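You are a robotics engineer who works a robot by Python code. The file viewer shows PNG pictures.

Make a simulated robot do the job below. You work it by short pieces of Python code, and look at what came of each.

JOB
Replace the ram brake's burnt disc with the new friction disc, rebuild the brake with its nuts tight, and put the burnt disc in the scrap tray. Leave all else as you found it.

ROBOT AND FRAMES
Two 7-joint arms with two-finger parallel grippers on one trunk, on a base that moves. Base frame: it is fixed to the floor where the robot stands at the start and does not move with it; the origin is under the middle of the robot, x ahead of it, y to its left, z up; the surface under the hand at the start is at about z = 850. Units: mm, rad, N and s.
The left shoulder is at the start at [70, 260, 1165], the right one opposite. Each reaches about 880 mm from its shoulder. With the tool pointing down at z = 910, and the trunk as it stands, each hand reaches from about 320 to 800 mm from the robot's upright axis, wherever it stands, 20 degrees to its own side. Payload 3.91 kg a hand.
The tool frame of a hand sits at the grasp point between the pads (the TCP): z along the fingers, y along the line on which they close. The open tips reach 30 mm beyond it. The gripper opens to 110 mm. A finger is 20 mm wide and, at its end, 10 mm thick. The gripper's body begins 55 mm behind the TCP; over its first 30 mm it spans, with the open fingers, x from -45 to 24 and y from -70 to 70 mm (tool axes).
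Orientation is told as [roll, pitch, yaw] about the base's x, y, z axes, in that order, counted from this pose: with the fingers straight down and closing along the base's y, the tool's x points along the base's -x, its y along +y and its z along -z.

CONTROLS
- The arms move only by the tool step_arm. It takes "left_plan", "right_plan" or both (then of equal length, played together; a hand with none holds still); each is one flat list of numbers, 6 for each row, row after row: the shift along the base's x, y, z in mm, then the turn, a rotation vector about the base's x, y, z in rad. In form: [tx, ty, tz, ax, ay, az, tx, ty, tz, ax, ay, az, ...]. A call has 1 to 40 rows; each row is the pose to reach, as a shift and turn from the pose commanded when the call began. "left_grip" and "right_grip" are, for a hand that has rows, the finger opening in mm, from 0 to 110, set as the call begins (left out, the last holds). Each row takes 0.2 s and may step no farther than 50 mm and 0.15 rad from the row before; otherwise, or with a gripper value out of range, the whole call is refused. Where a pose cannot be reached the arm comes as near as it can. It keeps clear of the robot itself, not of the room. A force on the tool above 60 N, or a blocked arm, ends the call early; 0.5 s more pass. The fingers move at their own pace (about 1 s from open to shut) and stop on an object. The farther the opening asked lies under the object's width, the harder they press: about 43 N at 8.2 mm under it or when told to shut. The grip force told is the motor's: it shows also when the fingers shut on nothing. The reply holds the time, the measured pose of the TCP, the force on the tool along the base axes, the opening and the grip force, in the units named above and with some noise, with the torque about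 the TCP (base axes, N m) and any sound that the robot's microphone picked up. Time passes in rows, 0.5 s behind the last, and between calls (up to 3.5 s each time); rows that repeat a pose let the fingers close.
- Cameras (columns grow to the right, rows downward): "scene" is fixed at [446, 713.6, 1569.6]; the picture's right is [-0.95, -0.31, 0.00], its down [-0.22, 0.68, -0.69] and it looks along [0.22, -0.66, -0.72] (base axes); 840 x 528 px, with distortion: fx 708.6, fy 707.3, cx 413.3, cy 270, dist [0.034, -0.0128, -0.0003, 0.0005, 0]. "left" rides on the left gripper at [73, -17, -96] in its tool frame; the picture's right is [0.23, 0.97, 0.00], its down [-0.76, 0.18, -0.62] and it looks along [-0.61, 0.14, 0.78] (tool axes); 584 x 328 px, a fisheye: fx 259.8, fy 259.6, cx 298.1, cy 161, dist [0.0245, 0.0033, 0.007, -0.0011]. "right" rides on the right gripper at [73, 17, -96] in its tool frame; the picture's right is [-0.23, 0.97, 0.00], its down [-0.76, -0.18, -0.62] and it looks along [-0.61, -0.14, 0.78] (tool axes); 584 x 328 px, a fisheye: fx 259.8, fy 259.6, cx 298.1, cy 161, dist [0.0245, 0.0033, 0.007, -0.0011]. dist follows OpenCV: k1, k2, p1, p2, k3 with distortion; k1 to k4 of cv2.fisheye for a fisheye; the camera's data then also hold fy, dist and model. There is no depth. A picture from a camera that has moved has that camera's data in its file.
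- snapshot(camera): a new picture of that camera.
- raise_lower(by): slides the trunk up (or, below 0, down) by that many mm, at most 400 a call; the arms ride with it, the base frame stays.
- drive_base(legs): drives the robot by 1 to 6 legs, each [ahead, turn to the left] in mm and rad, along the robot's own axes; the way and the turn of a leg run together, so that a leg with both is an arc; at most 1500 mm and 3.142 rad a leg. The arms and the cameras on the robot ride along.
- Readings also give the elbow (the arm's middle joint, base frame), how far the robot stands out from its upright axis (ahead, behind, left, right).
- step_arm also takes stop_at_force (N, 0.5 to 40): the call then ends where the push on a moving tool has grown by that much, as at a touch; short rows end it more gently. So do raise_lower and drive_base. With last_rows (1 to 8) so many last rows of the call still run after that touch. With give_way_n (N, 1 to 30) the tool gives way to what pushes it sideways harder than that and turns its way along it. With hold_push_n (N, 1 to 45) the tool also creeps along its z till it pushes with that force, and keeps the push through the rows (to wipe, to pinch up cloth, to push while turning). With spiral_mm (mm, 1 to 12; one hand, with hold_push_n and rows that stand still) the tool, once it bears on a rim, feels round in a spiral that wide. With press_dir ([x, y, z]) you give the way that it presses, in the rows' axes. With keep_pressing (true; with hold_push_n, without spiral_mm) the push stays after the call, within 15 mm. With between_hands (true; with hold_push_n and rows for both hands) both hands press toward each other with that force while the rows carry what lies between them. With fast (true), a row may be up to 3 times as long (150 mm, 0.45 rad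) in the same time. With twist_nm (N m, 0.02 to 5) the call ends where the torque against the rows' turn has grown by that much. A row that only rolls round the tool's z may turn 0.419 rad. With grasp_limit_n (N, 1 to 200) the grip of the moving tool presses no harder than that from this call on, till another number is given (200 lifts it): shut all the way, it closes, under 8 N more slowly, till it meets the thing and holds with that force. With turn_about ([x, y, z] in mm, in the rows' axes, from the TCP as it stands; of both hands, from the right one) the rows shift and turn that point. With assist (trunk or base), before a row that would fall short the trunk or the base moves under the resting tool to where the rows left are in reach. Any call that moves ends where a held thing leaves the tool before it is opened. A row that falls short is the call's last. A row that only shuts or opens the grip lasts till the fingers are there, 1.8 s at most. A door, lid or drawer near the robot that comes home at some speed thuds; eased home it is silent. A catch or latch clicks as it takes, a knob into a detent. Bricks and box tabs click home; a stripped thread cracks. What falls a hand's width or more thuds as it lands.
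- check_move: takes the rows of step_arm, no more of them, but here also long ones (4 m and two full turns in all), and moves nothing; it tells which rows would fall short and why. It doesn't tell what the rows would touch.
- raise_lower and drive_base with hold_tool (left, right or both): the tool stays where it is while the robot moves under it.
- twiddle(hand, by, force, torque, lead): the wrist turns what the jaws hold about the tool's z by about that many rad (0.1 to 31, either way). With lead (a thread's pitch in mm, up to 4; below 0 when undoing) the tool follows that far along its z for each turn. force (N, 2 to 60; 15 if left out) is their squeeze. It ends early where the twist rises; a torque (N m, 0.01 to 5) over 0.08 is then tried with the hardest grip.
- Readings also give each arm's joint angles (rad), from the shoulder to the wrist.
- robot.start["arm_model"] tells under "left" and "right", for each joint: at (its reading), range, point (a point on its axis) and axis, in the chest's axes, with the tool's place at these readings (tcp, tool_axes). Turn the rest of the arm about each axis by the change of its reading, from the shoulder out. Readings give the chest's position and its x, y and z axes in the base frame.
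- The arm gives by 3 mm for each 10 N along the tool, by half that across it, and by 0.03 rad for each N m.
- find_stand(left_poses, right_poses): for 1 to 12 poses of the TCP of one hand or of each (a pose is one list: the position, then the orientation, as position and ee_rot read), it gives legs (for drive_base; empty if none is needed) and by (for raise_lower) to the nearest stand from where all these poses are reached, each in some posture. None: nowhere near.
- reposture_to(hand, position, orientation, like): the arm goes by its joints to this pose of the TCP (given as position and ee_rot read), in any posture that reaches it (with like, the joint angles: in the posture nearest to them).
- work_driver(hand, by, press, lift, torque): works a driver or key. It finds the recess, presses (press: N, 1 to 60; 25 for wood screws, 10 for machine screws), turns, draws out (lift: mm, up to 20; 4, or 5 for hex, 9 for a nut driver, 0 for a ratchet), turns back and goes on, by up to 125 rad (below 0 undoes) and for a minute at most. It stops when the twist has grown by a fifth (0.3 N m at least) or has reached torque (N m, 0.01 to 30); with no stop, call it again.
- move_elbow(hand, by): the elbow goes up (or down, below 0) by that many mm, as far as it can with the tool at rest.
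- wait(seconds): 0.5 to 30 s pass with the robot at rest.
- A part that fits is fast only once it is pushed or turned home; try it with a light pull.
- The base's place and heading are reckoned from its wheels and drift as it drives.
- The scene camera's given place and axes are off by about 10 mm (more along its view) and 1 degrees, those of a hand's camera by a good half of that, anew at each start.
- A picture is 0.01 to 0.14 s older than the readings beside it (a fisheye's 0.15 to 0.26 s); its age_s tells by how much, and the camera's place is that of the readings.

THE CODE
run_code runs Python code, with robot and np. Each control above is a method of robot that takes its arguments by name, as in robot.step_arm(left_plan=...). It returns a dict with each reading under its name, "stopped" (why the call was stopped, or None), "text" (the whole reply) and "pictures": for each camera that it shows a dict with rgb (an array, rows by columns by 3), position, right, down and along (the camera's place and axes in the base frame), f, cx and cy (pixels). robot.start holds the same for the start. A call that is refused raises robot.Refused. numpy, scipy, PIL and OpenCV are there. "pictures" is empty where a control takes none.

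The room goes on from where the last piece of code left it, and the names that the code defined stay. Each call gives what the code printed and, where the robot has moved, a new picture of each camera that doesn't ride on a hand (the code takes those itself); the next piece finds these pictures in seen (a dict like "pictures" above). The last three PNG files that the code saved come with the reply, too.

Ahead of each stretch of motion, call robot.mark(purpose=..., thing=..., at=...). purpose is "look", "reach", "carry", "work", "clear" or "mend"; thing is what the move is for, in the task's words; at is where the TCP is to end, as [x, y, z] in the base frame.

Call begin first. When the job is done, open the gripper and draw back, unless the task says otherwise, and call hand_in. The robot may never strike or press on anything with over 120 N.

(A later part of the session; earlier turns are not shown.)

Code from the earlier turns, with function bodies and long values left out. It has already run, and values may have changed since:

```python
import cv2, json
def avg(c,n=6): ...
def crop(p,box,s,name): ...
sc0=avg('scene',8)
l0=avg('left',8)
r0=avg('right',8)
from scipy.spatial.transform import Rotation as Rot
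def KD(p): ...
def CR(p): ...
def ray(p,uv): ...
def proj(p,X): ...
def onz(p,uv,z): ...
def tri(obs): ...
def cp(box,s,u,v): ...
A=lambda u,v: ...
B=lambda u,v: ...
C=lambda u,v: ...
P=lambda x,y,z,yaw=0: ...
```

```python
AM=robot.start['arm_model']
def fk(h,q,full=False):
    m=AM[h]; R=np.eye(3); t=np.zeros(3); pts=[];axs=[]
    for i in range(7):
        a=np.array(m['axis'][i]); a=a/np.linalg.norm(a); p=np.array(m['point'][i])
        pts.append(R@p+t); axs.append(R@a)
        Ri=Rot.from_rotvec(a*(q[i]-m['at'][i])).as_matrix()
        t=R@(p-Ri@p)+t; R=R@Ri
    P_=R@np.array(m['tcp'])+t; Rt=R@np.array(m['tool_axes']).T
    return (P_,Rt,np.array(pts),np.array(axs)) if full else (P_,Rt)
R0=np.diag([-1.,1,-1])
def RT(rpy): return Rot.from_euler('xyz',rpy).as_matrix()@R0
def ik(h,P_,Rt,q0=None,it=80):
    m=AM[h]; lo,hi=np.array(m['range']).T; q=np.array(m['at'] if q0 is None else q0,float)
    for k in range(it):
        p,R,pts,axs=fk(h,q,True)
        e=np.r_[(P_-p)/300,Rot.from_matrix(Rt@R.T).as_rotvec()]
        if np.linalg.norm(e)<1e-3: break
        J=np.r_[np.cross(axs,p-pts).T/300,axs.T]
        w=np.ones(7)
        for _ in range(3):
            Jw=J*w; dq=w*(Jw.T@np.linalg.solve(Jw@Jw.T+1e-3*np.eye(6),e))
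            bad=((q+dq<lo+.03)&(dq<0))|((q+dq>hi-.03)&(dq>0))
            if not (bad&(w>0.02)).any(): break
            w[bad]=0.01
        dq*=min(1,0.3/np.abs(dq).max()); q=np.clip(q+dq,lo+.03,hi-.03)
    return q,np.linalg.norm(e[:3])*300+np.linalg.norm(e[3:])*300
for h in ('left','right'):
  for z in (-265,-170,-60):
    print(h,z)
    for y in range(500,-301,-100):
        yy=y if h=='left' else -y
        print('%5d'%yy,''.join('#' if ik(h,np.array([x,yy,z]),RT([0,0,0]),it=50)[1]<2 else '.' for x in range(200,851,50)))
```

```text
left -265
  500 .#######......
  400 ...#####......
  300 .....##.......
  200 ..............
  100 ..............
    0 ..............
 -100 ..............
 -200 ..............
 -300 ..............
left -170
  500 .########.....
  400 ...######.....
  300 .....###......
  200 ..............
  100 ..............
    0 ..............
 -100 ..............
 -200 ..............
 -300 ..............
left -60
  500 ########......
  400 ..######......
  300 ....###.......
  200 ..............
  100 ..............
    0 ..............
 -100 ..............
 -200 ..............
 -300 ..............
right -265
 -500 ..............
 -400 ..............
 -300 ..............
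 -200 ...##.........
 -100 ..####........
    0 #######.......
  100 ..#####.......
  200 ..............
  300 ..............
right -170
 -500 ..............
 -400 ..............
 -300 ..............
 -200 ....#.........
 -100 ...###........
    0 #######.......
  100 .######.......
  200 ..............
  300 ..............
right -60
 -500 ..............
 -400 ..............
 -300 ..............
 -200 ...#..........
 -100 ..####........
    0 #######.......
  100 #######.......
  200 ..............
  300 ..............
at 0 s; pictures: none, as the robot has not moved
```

```python
import time
def rodr(a,t):
    K=np.array([[0,-a[2],a[1]],[a[2],0,-a[0]],[-a[1],a[0],0]]); return np.eye(3)+np.sin(t)*K+(1-np.cos(t))*K@K
def fkb(h,Q):
    m=AM[h]; n=len(Q); R=np.tile(np.eye(3),(n,1,1)); t=np.zeros((n,3)); pts=[];axs=[]
    for i in range(7):
        a=np.array(m['axis'][i]); a=a/np.linalg.norm(a); p=np.array(m['point'][i])
        pts.append(R@p+t); axs.append(R@a)
        K=np.array([[0,-a[2],a[1]],[a[2],0,-a[0]],[-a[1],a[0],0]]); th=(Q[:,i]-m['at'][i])[:,None,None]
        Ri=np.eye(3)+np.sin(th)*K+(1-np.cos(th))*(K@K)
        t=np.einsum('nij,nj->ni',R,p-Ri@p)+t; R=R@Ri
    return R@np.array(m['tcp'])+t, R@np.array(m['tool_axes']).T, np.stack(pts,1), np.stack(axs,1)
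def ikb(h,Pt,Rt,Q,it=60):
    lo,hi=np.array(AM[h]['range']).T; Q=Q.copy()
    for k in range(it):
        p,R,pts,axs=fkb(h,Q)
        e=np.c_[(Pt-p)/300,Rot.from_matrix(Rt@R.transpose(0,2,1)).as_rotvec()]
        J=np.concatenate([np.cross(axs,p[:,None]-pts)/300,axs],2).transpose(0,2,1)
        w=np.ones_like(Q)
        for _ in range(3):
            Jw=J*w[:,None]; dq=w*np.einsum('nji,nj->ni',Jw,np.linalg.solve(Jw@Jw.transpose(0,2,1)+1e-3*np.eye(6),e[...,None])[...,0])
            w[((Q+dq<lo+.03)&(dq<0))|((Q+dq>hi-.03)&(dq>0))]=0.01
        dq*=np.minimum(1,0.3/np.maximum(np.abs(dq).max(1),1e-9))[:,None]; Q=np.clip(Q+dq,lo+.03,hi-.03)
    return Q,np.linalg.norm(e,axis=1)*300
rng=np.random.default_rng(0)
t0=time.time()
h='left'; lo,hi=np.array(AM[h]['range']).T
xs=np.arange(200,851,50); ys=np.arange(600,-301,-100)
for z in (-400,-265,-170,-60):
    print('z',z,' x=200..850')
    G=np.array([[x,y,z] for y in ys for x in xs]); n=16
    Q,e=ikb(h,np.repeat(G,n,0),RT([0,0,0]),rng.uniform(lo,hi,(len(G)*n,7)))
    ok=(e<2).reshape(len(ys),len(xs),n).sum(2)
    for y,o in zip(ys,ok): print('%5d'%y,' '.join('%2d'%v if v else ' .' for v in o))
print(time.time()-t0)
print(robot.check_move(left_plan=[150,-60,0,0,0,0, 150,-200,-50,0,0,0, 100,-300,-50,0,0,0,0,-400,-100,0,0,0])['text'])
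print(robot.check_move(right_plan=[200,0,-100,0,0,0, 300,-200,-200,0,0,0, 100,-500,-200,0,0,0])['text'])
```

```text
z -400  x=200..850
  600  7  8 11  9  4  7  8  8  6  .  .  .  .  .
  500  5  5  5  2  2  7  4  8  7  7  .  .  .  .
  400  .  5  2  2  4  4  2  4  6  5  5  .  .  .
  300  .  .  .  3  3  2  2  3  5  3  7  .  .  .
  200  .  .  .  2  .  3  1  1  6  4  8  .  .  .
  100  .  2  3  .  .  .  2  1  2  7  4  .  .  .
    0  1  3  1  1  3  .  4  3  5  6  .  .  .  .
 -100  .  .  1  2  1  .  .  .  .  .  .  .  .  .
 -200  .  .  .  .  .  .  .  .  .  .  .  .  .  .
 -300  .  .  .  .  .  .  .  .  .  .  .  .  .  .
z -265  x=200..850
  600  7  6  3  6  4  9  4  5  3  4  .  .  .  .
  500  .  1  6  6  6  6  5  8  2  8  3  .  .  .
  400  .  .  .  4  3  5  2  7  .  6  6  .  .  .
  300  .  .  .  .  .  4  3  .  3  2  4  4  .  .
  200  .  .  .  1  .  .  2  3  3  3  3  5  .  .
  100  .  .  1  .  .  1  1  3  .  .  7  .  .  .
    0  1  2  1  2  .  .  1  2  .  3  4  .  .  .
 -100  .  .  2  .  2  3  .  1  .  .  .  .  .  .
 -200  .  .  .  .  .  .  .  .  .  .  .  .  .  .
 -300  .  .  .  .  .  .  .  .  .  .  .  .  .  .
z -170  x=200..850
  600  8  3  5 10  5  4  7  9  2  1  .  .  .  .
  500  .  5  6  4  8  7  5  5  3  3  2  .  .  .
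  400  .  .  . 10  4  5  4  6  8  1  2  .  .  .
  300  .  .  .  .  .  4  1  4  2  2  5  3  .  .
  200  .  .  .  .  1  .  1  1  3  3  5  6  .  .
  100  .  .  .  1  4  1  .  2  .  4  3  .  .  .
    0  2  2  2  1  2  2  2  3  3  2  5  .  .  .
 -100  .  .  1  1  1  .  .  .  .  .  .  .  .  .
 -200  .  .  .  .  .  .  .  .  .  .  .  .  .  .
 -300  .  .  .  .  .  .  .  .  .  .  .  .  .  .
z -60  x=200..850
  600  6  3  7  3  4  6  5  3  1  4  .  .  .  .
  500  5  5  5  6  5  7  8  5  1  .  4  .  .  .
  400  .  .  5  3  5  6  4  3  3  .  2  .  .  .
  300  .  .  .  .  2  2  8  2  .  4  .  .  .  .
  200  .  .  .  1  .  .  1  1  2  2  .  .  .  .
  100  .  .  1  3  2  2  .  3  3  1  3  .  .  .
    0  .  1  3  .  1  .  1  4  1  .  .  .  .  .
 -100  2  4  .  2  .  1  7  .  .  .  .  .  .  .
 -200  .  .  .  .  .  .  .  .  .  .  .  .  .  .
 -300  .  .  .  .  .  .  .  .  .  .  .  .  .  .
14.283777236938477
left hand would fall short: row 1, 2, 3, 4 (row 1: joint 2, 5 at its end (1 is at the shoulder); short by 15.0 mm and 0.0 rad; the last pose is in reach with the trunk moved by 50.0 mm; with assist the robot looks for a place from which the rows are in reach)
right hand would fall short: row 2, 3 (row 2: joint 3, 7 at its end (1 is at the shoulder); short by 131.0 mm and 0.0 rad; another posture of the arm reaches the last pose; with assist the robot looks for a place from which the rows are in reach)
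at 0 s; pictures: scene
```

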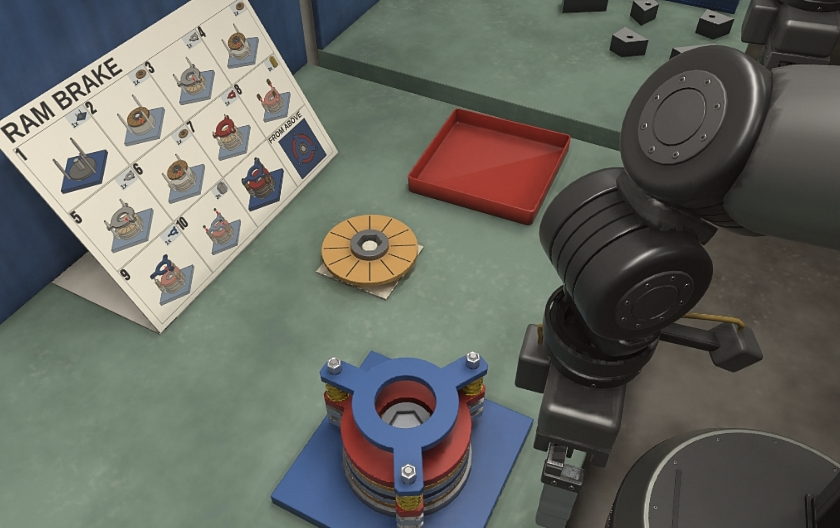

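```python
import copy
def ikb(h,Pt,Rt,Q,it=60,free=False,mar=.03):
    lo,hi=np.array(AM[h]['range']).T; Q=Q.copy()
    if free: lo[6],hi[6]=-99,99
    for k in range(it):
        p,R,pts,axs=fkb(h,Q)
        e=np.c_[(Pt-p)/300,Rot.from_matrix(Rt@R.transpose(0,2,1)).as_rotvec()]
        J=np.concatenate([np.cross(axs,p[:,None]-pts)/300,axs],2).transpose(0,2,1)
        w=np.ones_like(Q)
        for _ in range(3):
            Jw=J*w[:,None]; dq=w*np.einsum('nji,nj->ni',Jw,np.linalg.solve(Jw@Jw.transpose(0,2,1)+1e-3*np.eye(6),e[...,None])[...,0])
            w[((Q+dq<lo+mar)&(dq<0))|((Q+dq>hi-mar)&(dq>0))]=0.01
        dq*=np.minimum(1,0.3/np.maximum(np.abs(dq).max(1),1e-9))[:,None]; Q=np.clip(Q+dq,lo+mar,hi-mar)
    return Q,np.linalg.norm(e,axis=1)*300
h='left'; lo,hi=np.array(AM[h]['range']).T
for X in [(450,100,-250),(450,0,-250),(450,0,-100),(450,200,-250),(550,300,-250),(680,300,-170),(500,450,-290)]:
    Q,e=ikb(h,np.array(X),RT([0,0,0]),rng.uniform(lo,hi,(300,7)),free=True,it=80)
    Q=Q[e<1]; Q[:,6]=(Q[:,6]+np.pi)%(2*np.pi)-np.pi
    el=fkb(h,Q)[2][:,3]
    print(X,len(Q))
    keep=[]
    for i in np.argsort(Q[:,0]):
        if all(np.abs(Q[i,:6]-Q[j,:6]).max()>0.45 for j in keep): keep.append(i)
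    for i in keep: print('   ',Q[i],el[i].round())
```

```text
(450, 100, -250) 65
    [ 1.7   0.28 -1.7   1.98 -1.44  0.08 -3.01] [440. 333.  46.]
    [ 2.    0.18 -2.14  2.01 -0.96  0.19 -2.94] [420. 300. 141.]
    [ 2.21 -0.02 -2.51  2.03 -0.5   0.24 -2.85] [388. 234. 206.]
(450, 0, -250) 70
    [ 1.7   0.01 -1.69  1.75 -1.44  0.11 -2.98] [446. 234.  45.]
    [ 1.99 -0.07 -2.1   1.81 -0.94  0.28 -2.85] [419. 205. 138.]
    [ 2.21 -0.26 -2.46  1.85 -0.43  0.37 -2.68] [373. 145. 198.]
(450, 0, -100) 79
    [ 2.05  0.03 -1.64  1.72 -1.44  0.46 -3.  ] [407. 239. 173.]
    [ 2.31 -0.03 -2.02  1.79 -0.95  0.62 -2.86] [358. 222. 245.]
    [ 2.52 -0.15 -2.35  1.83 -0.45  0.7  -2.7 ] [304. 181. 288.]
(450, 200, -250) 60
    [ 1.72  0.54 -1.73  2.1  -1.44  0.07  3.12] [407. 429.  46.]
    [ 2.07  0.4  -2.3   2.12 -0.91  0.14 -3.11] [394. 385. 154.]
(550, 300, -250) 113
    [ 1.74  0.65 -1.8   1.64 -1.43  0.12  2.55] [385. 466.  46.]
    [ 1.99  0.56 -2.29  1.7  -1.04  0.29  2.67] [383. 440. 117.]
    [ 2.   -0.37  2.31  1.72  0.95  0.32 -2.87] [406. 144. 132.]
(680, 300, -170) 89
    [ 1.86 -0.09  2.17  0.7   1.43  0.62 -2.14] [438. 252.  92.]
    [ 1.86  0.21 -2.2   0.69 -1.44  0.61  2.  ] [434. 316.  91.]
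    [ 2.   -0.08  2.53  0.98  0.98  0.85 -2.52] [425. 247. 134.]
(500, 450, -290) 161
    [-1.11  2.27  0.67  1.73 -1.    0.2   2.36] [312. 538.  93.]
    [-0.96  2.48  0.22  1.77 -0.58  0.31  2.51] [335. 486. 150.]
    [ 1.62 -0.17  1.74  1.67  1.4   0.04 -3.07] [448. 224.  15.]
    [ 1.63  1.01 -1.76  1.66 -1.44  0.02  2.23] [297. 564.   8.]
    [ 1.89 -0.07  2.19  1.74  0.94  0.22  3.07] [435. 258. 103.]
    [ 1.91  0.94 -2.24  1.71 -1.16  0.15  2.3 ] [305. 551.  64.]
at 0 s; pictures: none, as the robot has not moved
```

```python
h='left'
xs=np.arange(250,851,50); ys=np.arange(700,-201,-100)
for z in (-400,-300,-170,-50):
    print('z',z,'   ',' '.join('%4d'%x for x in xs))
    G=np.array([[x,y,z] for y in ys for x in xs])
    Q,e=ikb(h,G,RT([0,0,np.pi]),np.tile([2.0,.4,-2.1,1.7,-1.1,.2,0],(len(G),1)),free=True,it=100,mar=.08)
    for y,o,q in zip(ys,(e<2).reshape(len(ys),-1),Q.reshape(len(ys),len(xs),7)): print('%9d'%y,' '.join('%4.1f'%qq[6] if v else '   .' for v,qq in zip(o,q)))
# base outline from scene picture
for z in (250,300,350): print(z,onz(sc0,[[730,428],[680,440],[648,490],[800,443],[835,470]],z))
```

```text
z -400      250  300  350  400  450  500  550  600  650  700  750  800  850
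      700 -1.7 -1.7 -1.6 -1.6 -1.6 -1.5    .    .    .    .    .    .    .
      600 -1.4 -1.3 -1.3 -1.3 -1.3 -1.3 -1.3    .    .    .    .    .    .
      500 -1.0 -1.0 -0.9 -0.9 -0.9 -1.0 -1.0 -1.1    .    .    .    .    .
      400 -0.5 -0.6 -0.6 -0.6 -0.7 -0.7 -0.8 -0.8 -0.9    .    .    .    .
      300    . -0.0 -0.2 -0.3 -0.4 -0.5 -0.5 -0.6 -0.7    .    .    .    .
      200    .  0.4  0.2  0.0 -0.1 -0.2 -0.4 -0.5 -0.6    .    .    .    .
      100  0.8  0.6  0.4  0.2  0.0 -0.1 -0.2 -0.4 -0.5    .    .    .    .
        0  0.8  0.6  0.4  0.3  0.1 -0.0 -0.2 -0.3    .    .    .    .    .
     -100    .    .  0.3  0.2  0.0 -0.3    .    .    .    .    .    .    .
     -200    .    .    .    .    .    .    .    .    .    .    .    .    .
z -300      250  300  350  400  450  500  550  600  650  700  750  800  850
      700 -1.7 -1.7 -1.7 -1.6 -1.6 -1.7    .    .    .    .    .    .    .
      600 -1.3 -1.3 -1.3 -1.3 -1.3 -1.3 -1.3 -1.5    .    .    .    .    .
      500 -0.8    . -0.9 -0.9 -0.9 -1.0 -1.0 -1.1 -1.2    .    .    .    .
      400    .    . -0.4 -0.5 -0.6 -0.7 -0.7 -0.8 -0.9    .    .    .    .
      300    .    .    . -0.2 -0.3 -0.4 -0.5 -0.6 -0.7 -0.9    .    .    .
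      200    .    .  0.3  0.1 -0.0 -0.2 -0.3 -0.4 -0.6 -0.7    .    .    .
      100    .    .  0.5  0.3  0.1 -0.0 -0.2 -0.3 -0.5    .    .    .    .
        0  1.0  0.8  0.6  0.4  0.2  0.1 -0.1 -0.3    .    .    .    .    .
     -100    .    .  0.5  0.4  0.2 -0.1    .    .    .    .    .    .    .
     -200    .    .    .    .    .    .    .    .    .    .    .    .    .
z -170      250  300  350  400  450  500  550  600  650  700  750  800  850
      700 -1.6    .    .    .    .    .    .    .    .    .    .    .    .
      600    .    .    .    .    . -1.4 -1.5    .    .    .    .    .    .
      500    .    .    .    . -0.9 -1.0 -1.1 -1.2    .    .    .    .    .
      400    .    . -0.4 -0.5 -0.6 -0.7 -0.8 -0.9 -1.0    .    .    .    .
      300    .    .    . -0.1 -0.2 -0.4 -0.5 -0.6 -0.8    .    .    .    .
      200    .    .    .  0.2  0.0 -0.1 -0.3 -0.5 -0.6    .    .    .    .
      100    .    .  0.6  0.4  0.2  0.0 -0.2 -0.3 -0.5    .    .    .    .
        0  1.0  0.8  0.6  0.4  0.2  0.1 -0.1 -0.3    .    .    .    .    .
     -100    .  0.8  0.6  0.4  0.2  0.0    .    .    .    .    .    .    .
     -200    .    .    .    .    .    .    .    .    .    .    .    .    .
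z -50      250  300  350  400  450  500  550  600  650  700  750  800  850
      700    .    .    .    .    .    .    .    .    .    .    .    .    .
      600    .    .    .    .    .    .    .    .    .    .    .    .    .
      500    .    .    .    .    .    .    .    .    .    .    .    .    .
      400    .    . -0.5 -0.6 -0.7 -0.8 -0.9 -1.1    .    .    .    .    .
      300    .    . -0.1 -0.2 -0.3 -0.5 -0.6 -0.8    .    .    .    .    .
      200    .    .  0.3  0.1 -0.1 -0.3 -0.4 -0.6 -0.8    .    .    .    .
      100    .  0.7  0.5  0.3  0.1 -0.1 -0.3 -0.5 -0.8    .    .    .    .
        0  0.9  0.7  0.5  0.3  0.1 -0.1 -0.3 -0.5    .    .    .    .    .
     -100  0.9  0.7  0.5  0.3  0.1    .    .    .    .    .    .    .    .
     -200    .    .    .    .    .    .    .    .    .    .    .    .    .
250 [[  61.32 -262.26  250.  ]
 [ 159.08 -199.41  250.  ]
 [ 212.09  -64.21  250.  ]
 [ -75.55 -270.63  250.  ]
 [-138.43 -227.4   250.  ]]
300 [[  75.89 -225.29  300.  ]
 [ 169.95 -164.81  300.  ]
 [ 220.95  -34.73  300.  ]
 [ -55.79 -233.33  300.  ]
 [-116.29 -191.74  300.  ]]
350 [[  90.47 -188.31  350.  ]
 [ 180.82 -130.22  350.  ]
 [ 229.81   -5.26  350.  ]
 [ -36.03 -196.04  350.  ]
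 [ -94.15 -156.09  350.  ]]
at 0 s; pictures: none, as the robot has not moved
```

```python
QB={'left':np.array([2.0,.4,-2.1,1.7,-1.1,.2,0]),'right':np.array([2.0,.4,-2.1,1.7,-1.1,.2,0])}
Qr,e=ikb('right',np.array([450,-100,-250]),RT([0,0,np.pi]),QB['right'][None],free=True); print(Qr,e)
LP=[(855,625,985),(855,625,1045),(552,418,1105),(658,326,1105),(526,277,1105),(552,418,1135),(658,326,1135),(526,277,1135)]
RP=[(552,418,1000),(658,326,1000),(526,277,1000),(552,418,1050),(578,350,910),(578,350,1040),(610,385,920),(610,385,1040),(716,75,905),(610,-190,885),(610,-190,950),(480,100,875),(450,-100,875)]
def marg(h,G):
    best=np.full(len(G),-1.)
    for m in (0.02,.06,.1,.15,.2,.25,.3):
        Q,e=ikb(h,G,RT([0,0,np.pi]),np.tile(QB[h],(len(G),1)),free=True,it=40,mar=m)
        best[(e<2)&(Q[:,3]>0.2+m)]=m
    return best
def rel(Pts,s):
    c,sn=np.cos(s[2]),np.sin(s[2]); d=np.array(Pts,float)-[s[0],s[1],s[3]]
    return np.c_[c*d[:,0]+sn*d[:,1],-sn*d[:,0]+c*d[:,1],d[:,2]]
cands=[(x,y,th,z) for x in (150,180,210) for y in (280,320,360) for th in (-.15,0,.15) for z in (1265,1330)]
t0=time.time()
ml=marg('left',np.vstack([rel(LP,s) for s in cands])).reshape(len(cands),-1)
mr=marg('right',np.vstack([rel(RP,s) for s in cands])).reshape(len(cands),-1)
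sc=np.minimum(ml.min(1),mr.min(1))+0.3*(ml.mean(1)+mr.mean(1))
for i in np.argsort(-sc)[:12]: print(cands[i],ml[i],mr[i])
print(time.time()-t0)
```

```text
[[ 1.92  0.22 -2.02  2.   -1.1   0.16  0.18]] [0.]
(180, 360, 0, 1330) [0.3  0.3  0.25 0.25 0.15 0.25 0.25 0.15] [0.2  0.3  0.25 0.2  0.3  0.3  0.25 0.3  0.3  0.3  0.3  0.2  0.3 ]
(180, 320, 0, 1330) [0.3  0.3  0.2  0.3  0.2  0.2  0.3  0.25] [0.1  0.3  0.3  0.1  0.25 0.25 0.2  0.2  0.3  0.3  0.3  0.25 0.3 ]
(150, 360, 0, 1265) [0.15 0.1  0.3  0.25 0.2  0.3  0.25 0.2 ] [0.2  0.3  0.25 0.2  0.3  0.3  0.25 0.3  0.3  0.3  0.25 0.15 0.25]
(210, 360, 0, 1330) [0.3  0.3  0.2  0.3  0.1  0.15 0.3  0.1 ] [0.15 0.3  0.15 0.15 0.3  0.3  0.25 0.25 0.3  0.3  0.3  0.15 0.3 ]
(210, 320, 0, 1330) [0.3 0.3 0.1 0.3 0.2 0.1 0.3 0.2] [0.1  0.3  0.25 0.1  0.25 0.25 0.15 0.2  0.3  0.3  0.3  0.15 0.25]
(210, 280, 0.15, 1330) [0.3  0.25 0.15 0.3  0.2  0.15 0.3  0.2 ] [0.1  0.3  0.2  0.1  0.25 0.3  0.2  0.25 0.3  0.3  0.3  0.1  0.1 ]
(180, 360, 0, 1265) [0.3  0.25 0.25 0.3  0.15 0.3  0.3  0.2 ] [0.2  0.3  0.15 0.2  0.3  0.3  0.25 0.3  0.3  0.3  0.25 0.06 0.2 ]
(150, 360, -0.15, 1265) [0.3  0.25 0.2  0.3  0.3  0.25 0.3  0.3 ] [0.06 0.25 0.3  0.1  0.2  0.25 0.1  0.15 0.3  0.3  0.3  0.25 0.3 ]
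(150, 360, -0.15, 1330) [0.3 0.3 0.2 0.3 0.3 0.2 0.3 0.3] [0.06 0.2  0.3  0.06 0.2  0.2  0.1  0.15 0.3  0.3  0.3  0.3  0.3 ]
(150, 320, 0, 1330) [0.06 0.15 0.3  0.3  0.25 0.3  0.3  0.25] [0.1  0.3  0.3  0.1  0.25 0.25 0.2  0.2  0.3  0.3  0.3  0.3  0.3 ]
(150, 360, 0, 1330) [0.06 0.15 0.3  0.25 0.15 0.3  0.25 0.15] [0.2  0.3  0.3  0.2  0.3  0.3  0.25 0.3  0.3  0.3  0.3  0.3  0.3 ]
(150, 320, 0, 1265) [0.15 0.06 0.3  0.3  0.25 0.3  0.3  0.3 ] [0.1  0.3  0.3  0.15 0.25 0.3  0.2  0.2  0.3  0.3  0.3  0.15 0.2 ]
8.004677057266235
at 0 s; pictures: none, as the robot has not moved
```

```python
LAST={}
def show(r,hs=('left','right')):
    global LAST
    LAST=r
    if r.get('stopped'): print('STOPPED:',r['stopped'])
    for h in hs:
        print(h,r[h+'_position'],r[h+'_ee_rot'],'F',r[h+'_force'],'T',r[h+'_ft_torque'],'w',r[h+'_grip_width'],r[h+'_finger_force'],'q',r[h+'_joint angles'])
robot.mark(purpose='reach',thing='socket wrench (stand at the ram brake)',at=[595,771,1091])
r=robot.drive_base(legs=[[0,1.154],[395,0],[0,-1.152]])
print(r['text']); LAST=r
l1=avg('left',5); r1=avg('right',5)
crop(l1,(0,0,584,328),2.5,'a.png'); crop(r1,(0,0,584,328),2.5,'b.png')
```

```text
t: 8.5
left_position: [623.7, 754.0, 1091.5]
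left_ee_rot: [0.0, -0.001, -0.051]
left_force: [-0.8, 0.1, -0.7]
left_ft_torque: [0.0, -0.05, 0.02]
left_grip_width: 110.1
left_finger_force: 0.1
left_joint angles: [-0.387, 2.445, 0.36, 2.025, -1.002, 0.614, 2.548]
left_elbow: [404.4, 848.1, 1425.3]
right_position: [485.4, 372.0, 1159.8]
right_ee_rot: [0.0, 0.0, -0.052]
right_force: [-0.1, 0.9, 0.7]
right_ft_torque: [0.01, -0.02, 0.0]
right_grip_width: 110.2
right_finger_force: 0.0
right_joint angles: [2.265, -0.017, -1.346, 1.97, -1.438, 0.712, -2.592]
right_elbow: [510.6, 122.3, 1411.2]
trunk travel left (down, up): [-675.0, 265.0]
robot x, y, heading: [167.2, 363.1, -0.052]
stands out: [490.0, 284.0, 576.0, 323.0]
chest position: [167.3, 365.3, 1165.2]
chest axes: [[0.9987, -0.0509, -0.0003], [0.0509, 0.9987, 0.0001], [0.0003, -0.0001, 1.0]]
at 8 s; pictures: scene, a.png, b.png
```

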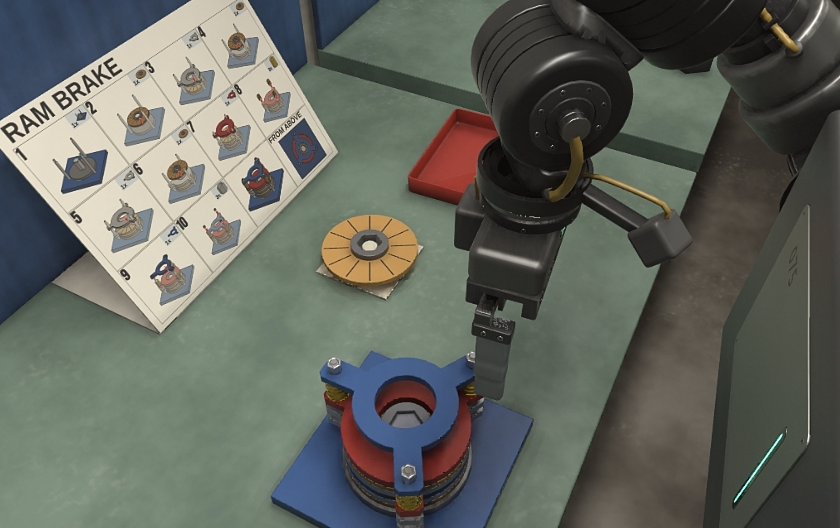

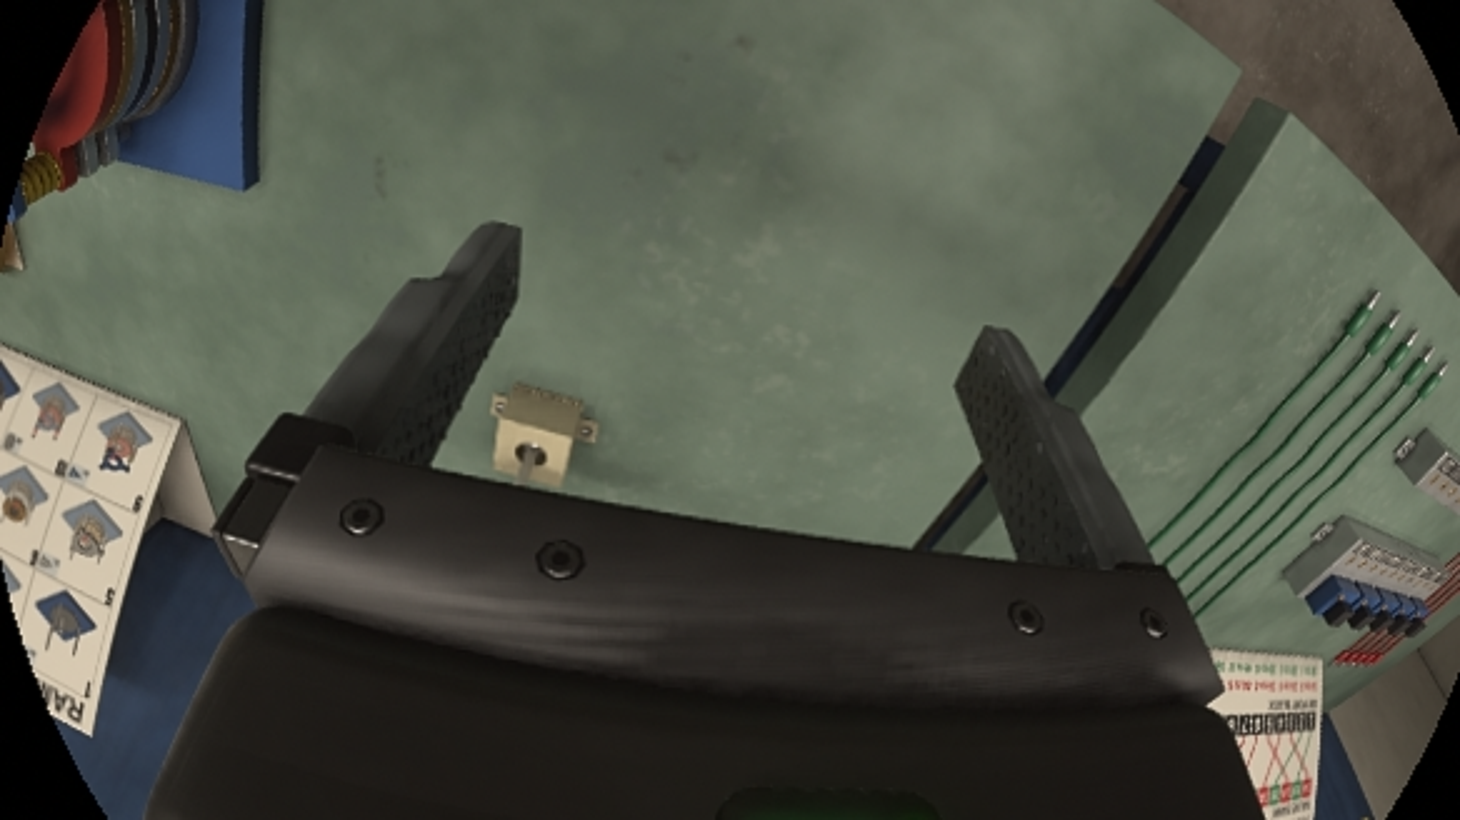

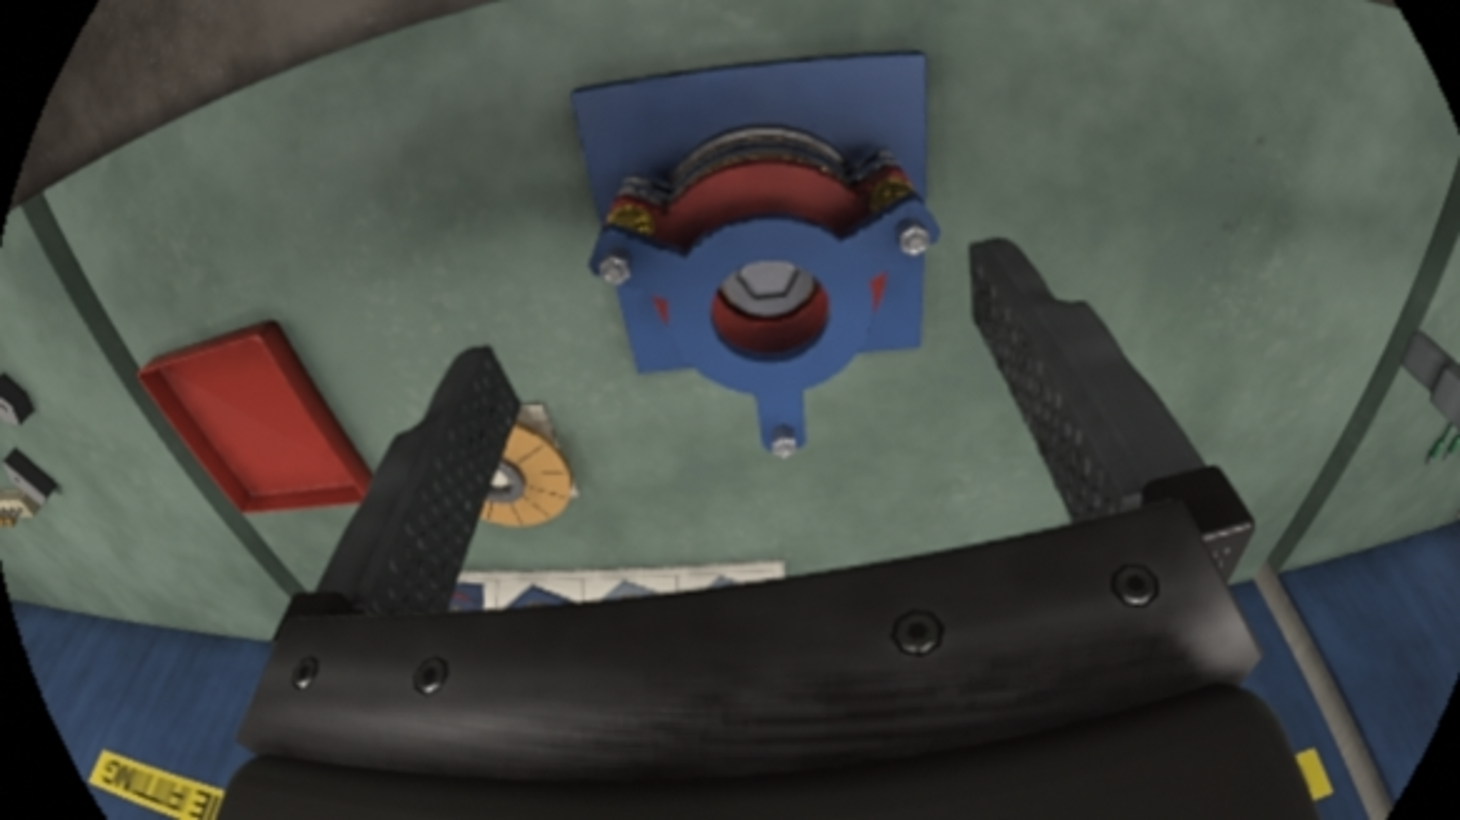

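```python
sc1=avg('scene',6)
crop(r1,(220,10,390,190),8,'a.png')
crop(l1,(180,140,260,205),14,'b.png')
print(onz(l1,[[512/2.5,385/2.5],[585/2.5,400/2.5]],850), onz(l1,[530/2.5,455/2.5],890))
print(tri([(l1,(530/2.5,455/2.5)),(r0,C(575,628))]))
print(onz(r1,np.array([[613,269],[914,239],[784,444]])/2.5,990))
print(onz(r1,np.array([[574,96],[925,57],[920,346],[638,373]])/2.5,862))
```

```text
[[827.96 632.21 850.  ]
 [832.   683.46 850.  ]] [851.4  654.46 890.  ]
(array([872.82, 647.96, 876.6 ]), [array([-1.2,  3. ]), array([ 0. , -1.8])])
[[524.35 295.97 990.  ]
 [546.85 431.49 990.  ]
 [650.31 345.06 990.  ]]
[[458.98 270.51 862.  ]
 [493.03 478.24 862.  ]
 [698.55 443.54 862.  ]
 [664.71 234.62 862.  ]]
at 8 s; pictures: a.png, b.png
```

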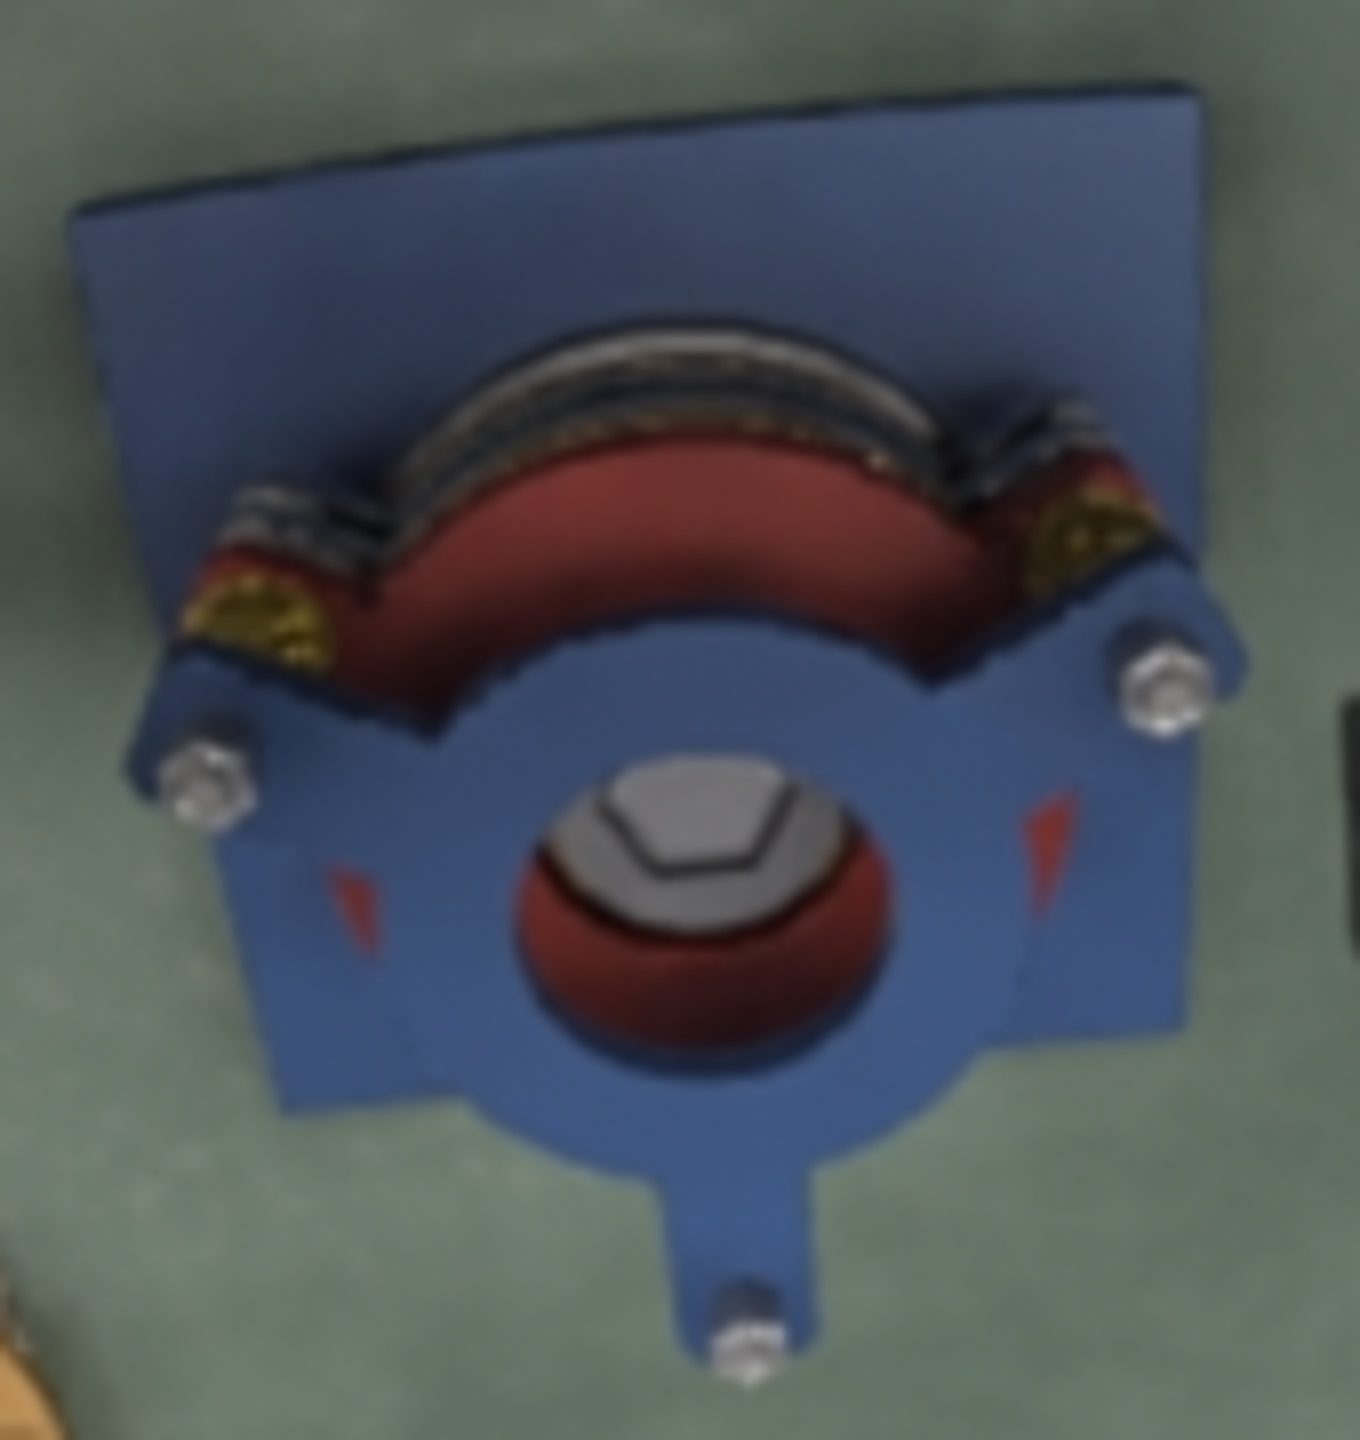

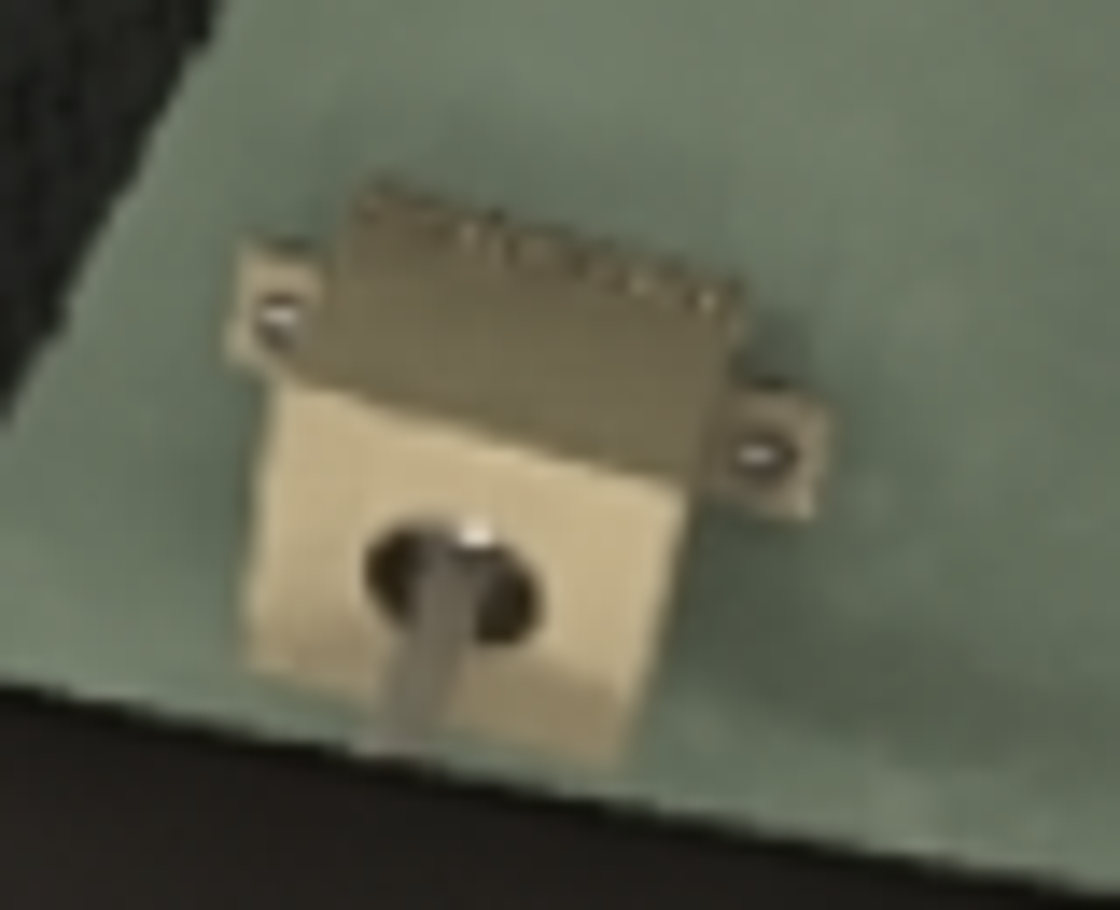

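```python
e1,e2=onz(r0,[C(594,745),C(699,717)],977); print(e1,e2,np.degrees(np.arctan2(*(e2-e1)[1::-1])),np.linalg.norm(e2-e1))
def chest(r=None):
    r=r or LAST; return np.array(r['chest position']),np.array(r['chest axes'])
print(chest())
hd=-0.052
def rz(a): return Rot.from_euler('z',a).as_matrix()
def tochest(Pw,Rw,dz=0):
    c=np.array(LAST['chest position'])+[0,0,dz]; return rz(-hd)@(np.array(Pw)-c), rz(-hd)@Rw
Pt,Rt=tochest([810,680,1120],RT([0,0,-1.2]),145)
Q,e=ikb('left',Pt,Rt,np.array([[2.0,.6,-2.2,1.4,-1.1,.3,0.8]]),mar=.25,it=100); print(Q,e)
Pa,Ra=tochest(LAST['left_position'],RT(LAST['left_ee_rot']),145)
Qa,e=ikb('left',Pa,Ra,np.array([LAST['left_joint angles']]),mar=.1); print(Qa,e)
for s in np.linspace(0,1,11):
    p,R,pts,_=fk('left',Qa[0]*(1-s)+Q[0]*s,True); c=np.array(LAST['chest position'])+[0,0,145]
    print(round(s,1),rz(hd)@p+c,R[:,2],rz(hd)@pts[3]+c)
QLB=Q[0]
```

```text
[843.73 575.28 977.  ] [860.67 675.29 977.  ] 80.3874813364201 101.43841416726198
(array([ 167.3,  365.3, 1165.2]), array([[ 1.  , -0.05, -0.  ],
       [ 0.05,  1.  ,  0.  ],
       [ 0.  , -0.  ,  1.  ]]))
[[ 1.99  0.48 -2.28  1.25 -1.21  0.51  1.15]] [0.]
[[-0.72  2.36  0.35  2.1  -0.84  0.24  2.62]] [0.]
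0.0 [ 623.7  754.  1091.5] [ 0.  0. -1.] [ 467.78  868.58 1499.46]
0.1 [ 610.22  853.64 1111.52] [ 0.08 -0.02 -1.  ] [ 388.17  924.49 1492.66]
0.2 [ 579.39  913.7  1093.53] [ 0.14 -0.11 -0.99] [ 324.47  966.25 1450.53]
0.3 [ 558.22  926.82 1046.05] [ 0.17 -0.24 -0.96] [ 290.83  991.28 1385.2 ]
0.4 [560.68 896.82 990.53] [ 0.17 -0.4  -0.9 ] [ 294.11  998.4  1314.08]
0.5 [585.3  837.32 947.94] [ 0.12 -0.53 -0.84] [ 332.29  987.96 1255.59]
0.6 [622.35 767.56 929.34] [ 0.03 -0.6  -0.8 ] [ 395.27  961.69 1224.84]
0.7 [663.88 706.93 935.77] [-0.07 -0.59 -0.81] [ 467.57  922.34 1230.37]
0.8 [708.77 669.76 965.76] [-0.13 -0.47 -0.87] [ 532.07  873.2  1272.71]
0.9 [ 758.97  661.92 1023.44] [-0.12 -0.27 -0.96] [ 573.66  817.59 1344.89]
1.0 [ 810.  680. 1120.] [ 0. -0. -1.] [ 582.09  758.46 1434.42]
at 8 s; pictures: none, as the robot has not moved
```

```python
robot.mark(purpose='reach',thing='socket wrench',at=[815,675,1110])
r=robot.raise_lower(by=145); show(r)
try:
    r=robot.reposture_to(hand='left',position=[815,675,1110],orientation=[0,0,-1.3],like=[float(v) for v in QLB]); print(r['text']); LAST=r
except robot.Refused as ex: print('refused',ex)
l2=avg('left',5); crop(l2,(0,0,584,328),2.5,'a.png')
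```

```text
left [623.7, 755.6, 1234.8] [-0.001, 0.001, -0.051] F [1.3, -0.7, 0.8] T [-0.03, 0.01, -0.01] w 110.1 0.1 q [-0.387, 2.443, 0.36, 2.025, -1.002, 0.613, 2.546]
right [485.2, 373.0, 1305.1] [-0.001, 0.001, -0.051] F [-0.7, 0.4, -0.4] T [-0.03, -0.02, -0.02] w 110.2 0.1 q [2.267, -0.017, -1.347, 1.972, -1.433, 0.71, -2.59]
t: 16.2
left_position: [815.2, 675.2, 1109.3]
left_ee_rot: [-0.003, -0.004, -1.294]
left_force: [-0.7, 0.2, -0.8]
left_ft_torque: [-0.01, -0.02, -0.01]
left_grip_width: 110.1
left_finger_force: 0.1
left_joint angles: [1.977, 0.457, -2.304, 1.23, -1.169, 0.522, 1.07]
left_elbow: [586.0, 752.5, 1431.2]
right_position: [484.2, 370.5, 1304.8]
right_ee_rot: [-0.001, 0.001, -0.051]
right_force: [-0.2, 1.1, 0.4]
right_ft_torque: [-0.01, -0.01, -0.01]
right_grip_width: 110.2
right_finger_force: 0.0
right_joint angles: [2.265, -0.017, -1.347, 1.972, -1.435, 0.709, -2.59]
right_elbow: [511.6, 125.2, 1557.6]
trunk travel left (down, up): [-820.0, 120.0]
robot x, y, heading: [167.2, 363.1, -0.052]
stands out: [701.0, 284.0, 490.0, 323.0]
chest position: [167.2, 364.9, 1311.1]
chest axes: [[0.9987, -0.0505, -0.0001], [0.0505, 0.9987, 0.0001], [0.0001, -0.0001, 1.0]]
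at 16 s; pictures: scene, a.png
```

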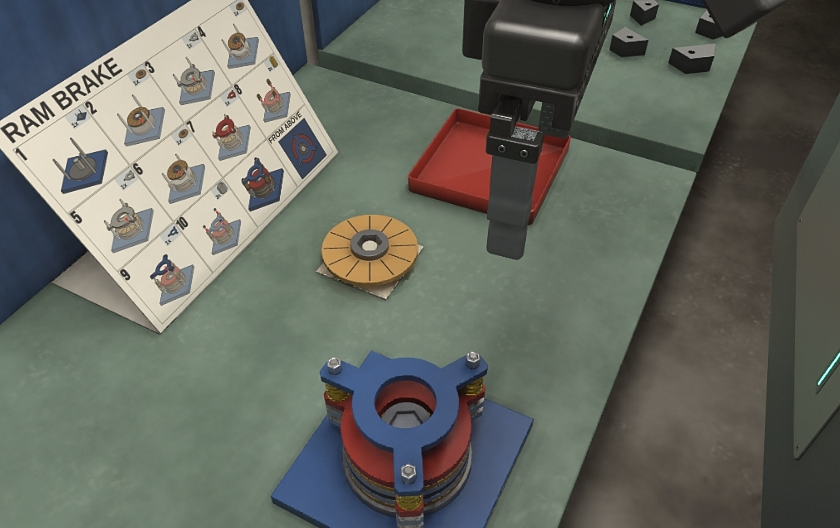

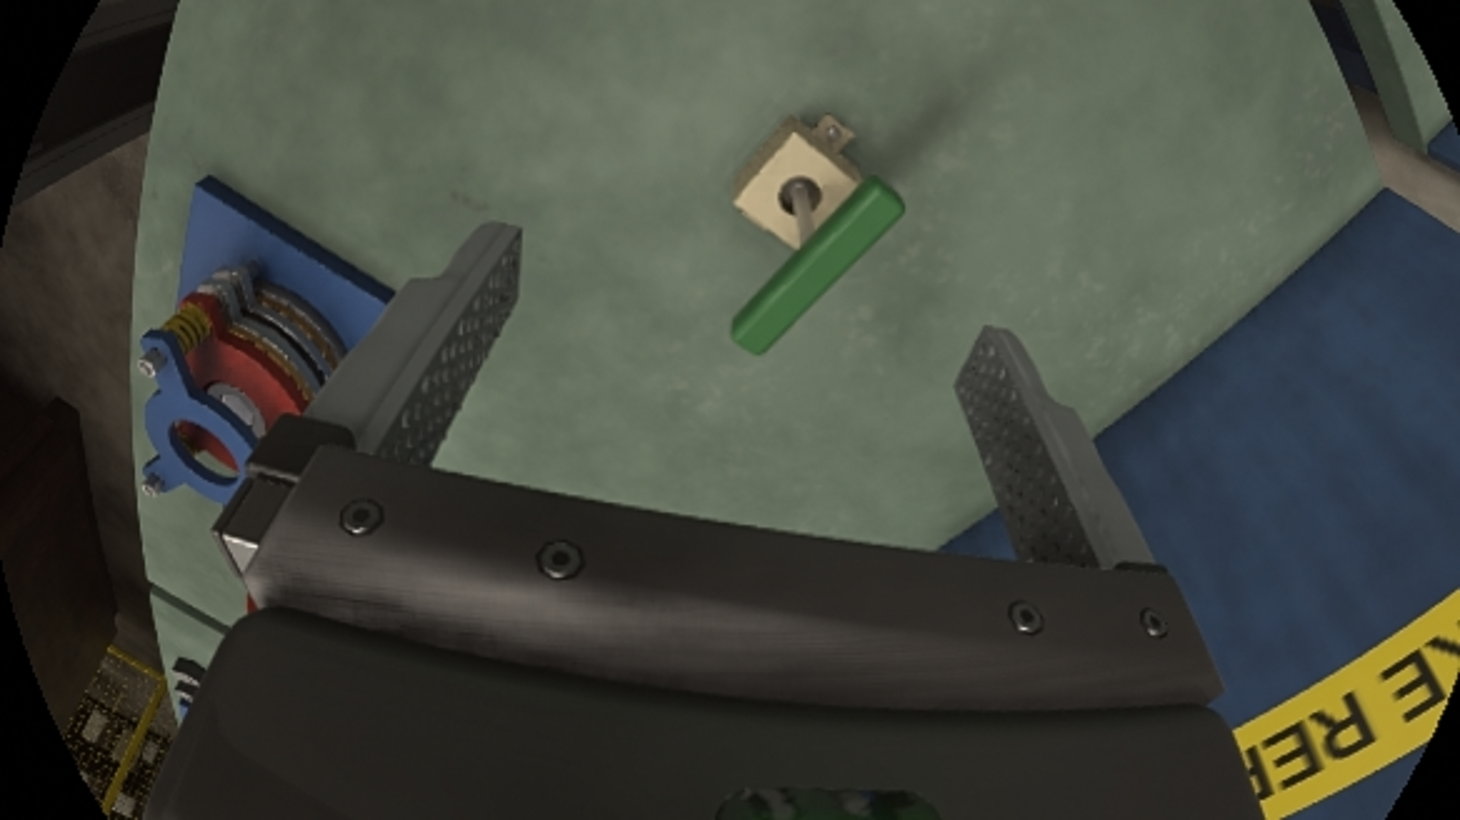

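```python
rs=[robot.snapshot(camera='left') for i in range(10)]
print(rs[0].keys()); print(rs[0]['text'])
print(np.array([r['pictures']['left']['position'] for r in rs]))
print(np.array([r['pictures']['left']['right'] for r in rs])*1000)
r2=avg('right',6); sc2=avg('scene',6)
crop(l2,(280,35,375,150),10,'a.png'); crop(l2,(45,60,165,210),9,'b.png'); crop(r2,(0,0,584,328),2.5,'c.png')
```

```text
dict_keys(['stopped', 'text', 'taken', 'pictures'])
taken
[[ 779.5  740.9 1205.3]
 [ 779.5  740.9 1205.3]
 [ 779.5  740.9 1205.3]
 [ 779.5  740.9 1205.3]
 [ 779.5  740.9 1205.3]
 [ 779.5  740.9 1205.3]
 [ 779.5  740.9 1205.3]
 [ 779.5  740.9 1205.3]
 [ 779.5  740.9 1205.3]
 [ 779.5  740.9 1205.3]]
[[876.2 481.9  -3.1]
 [876.2 481.9  -3.1]
 [876.2 481.9  -3.1]
 [876.2 481.9  -3.1]
 [876.2 481.9  -3.1]
 [876.2 481.9  -3.1]
 [876.2 481.9  -3.1]
 [876.2 481.9  -3.1]
 [876.2 481.9  -3.1]
 [876.2 481.9  -3.1]]
at 16 s; pictures: a.png, b.png, c.png
```

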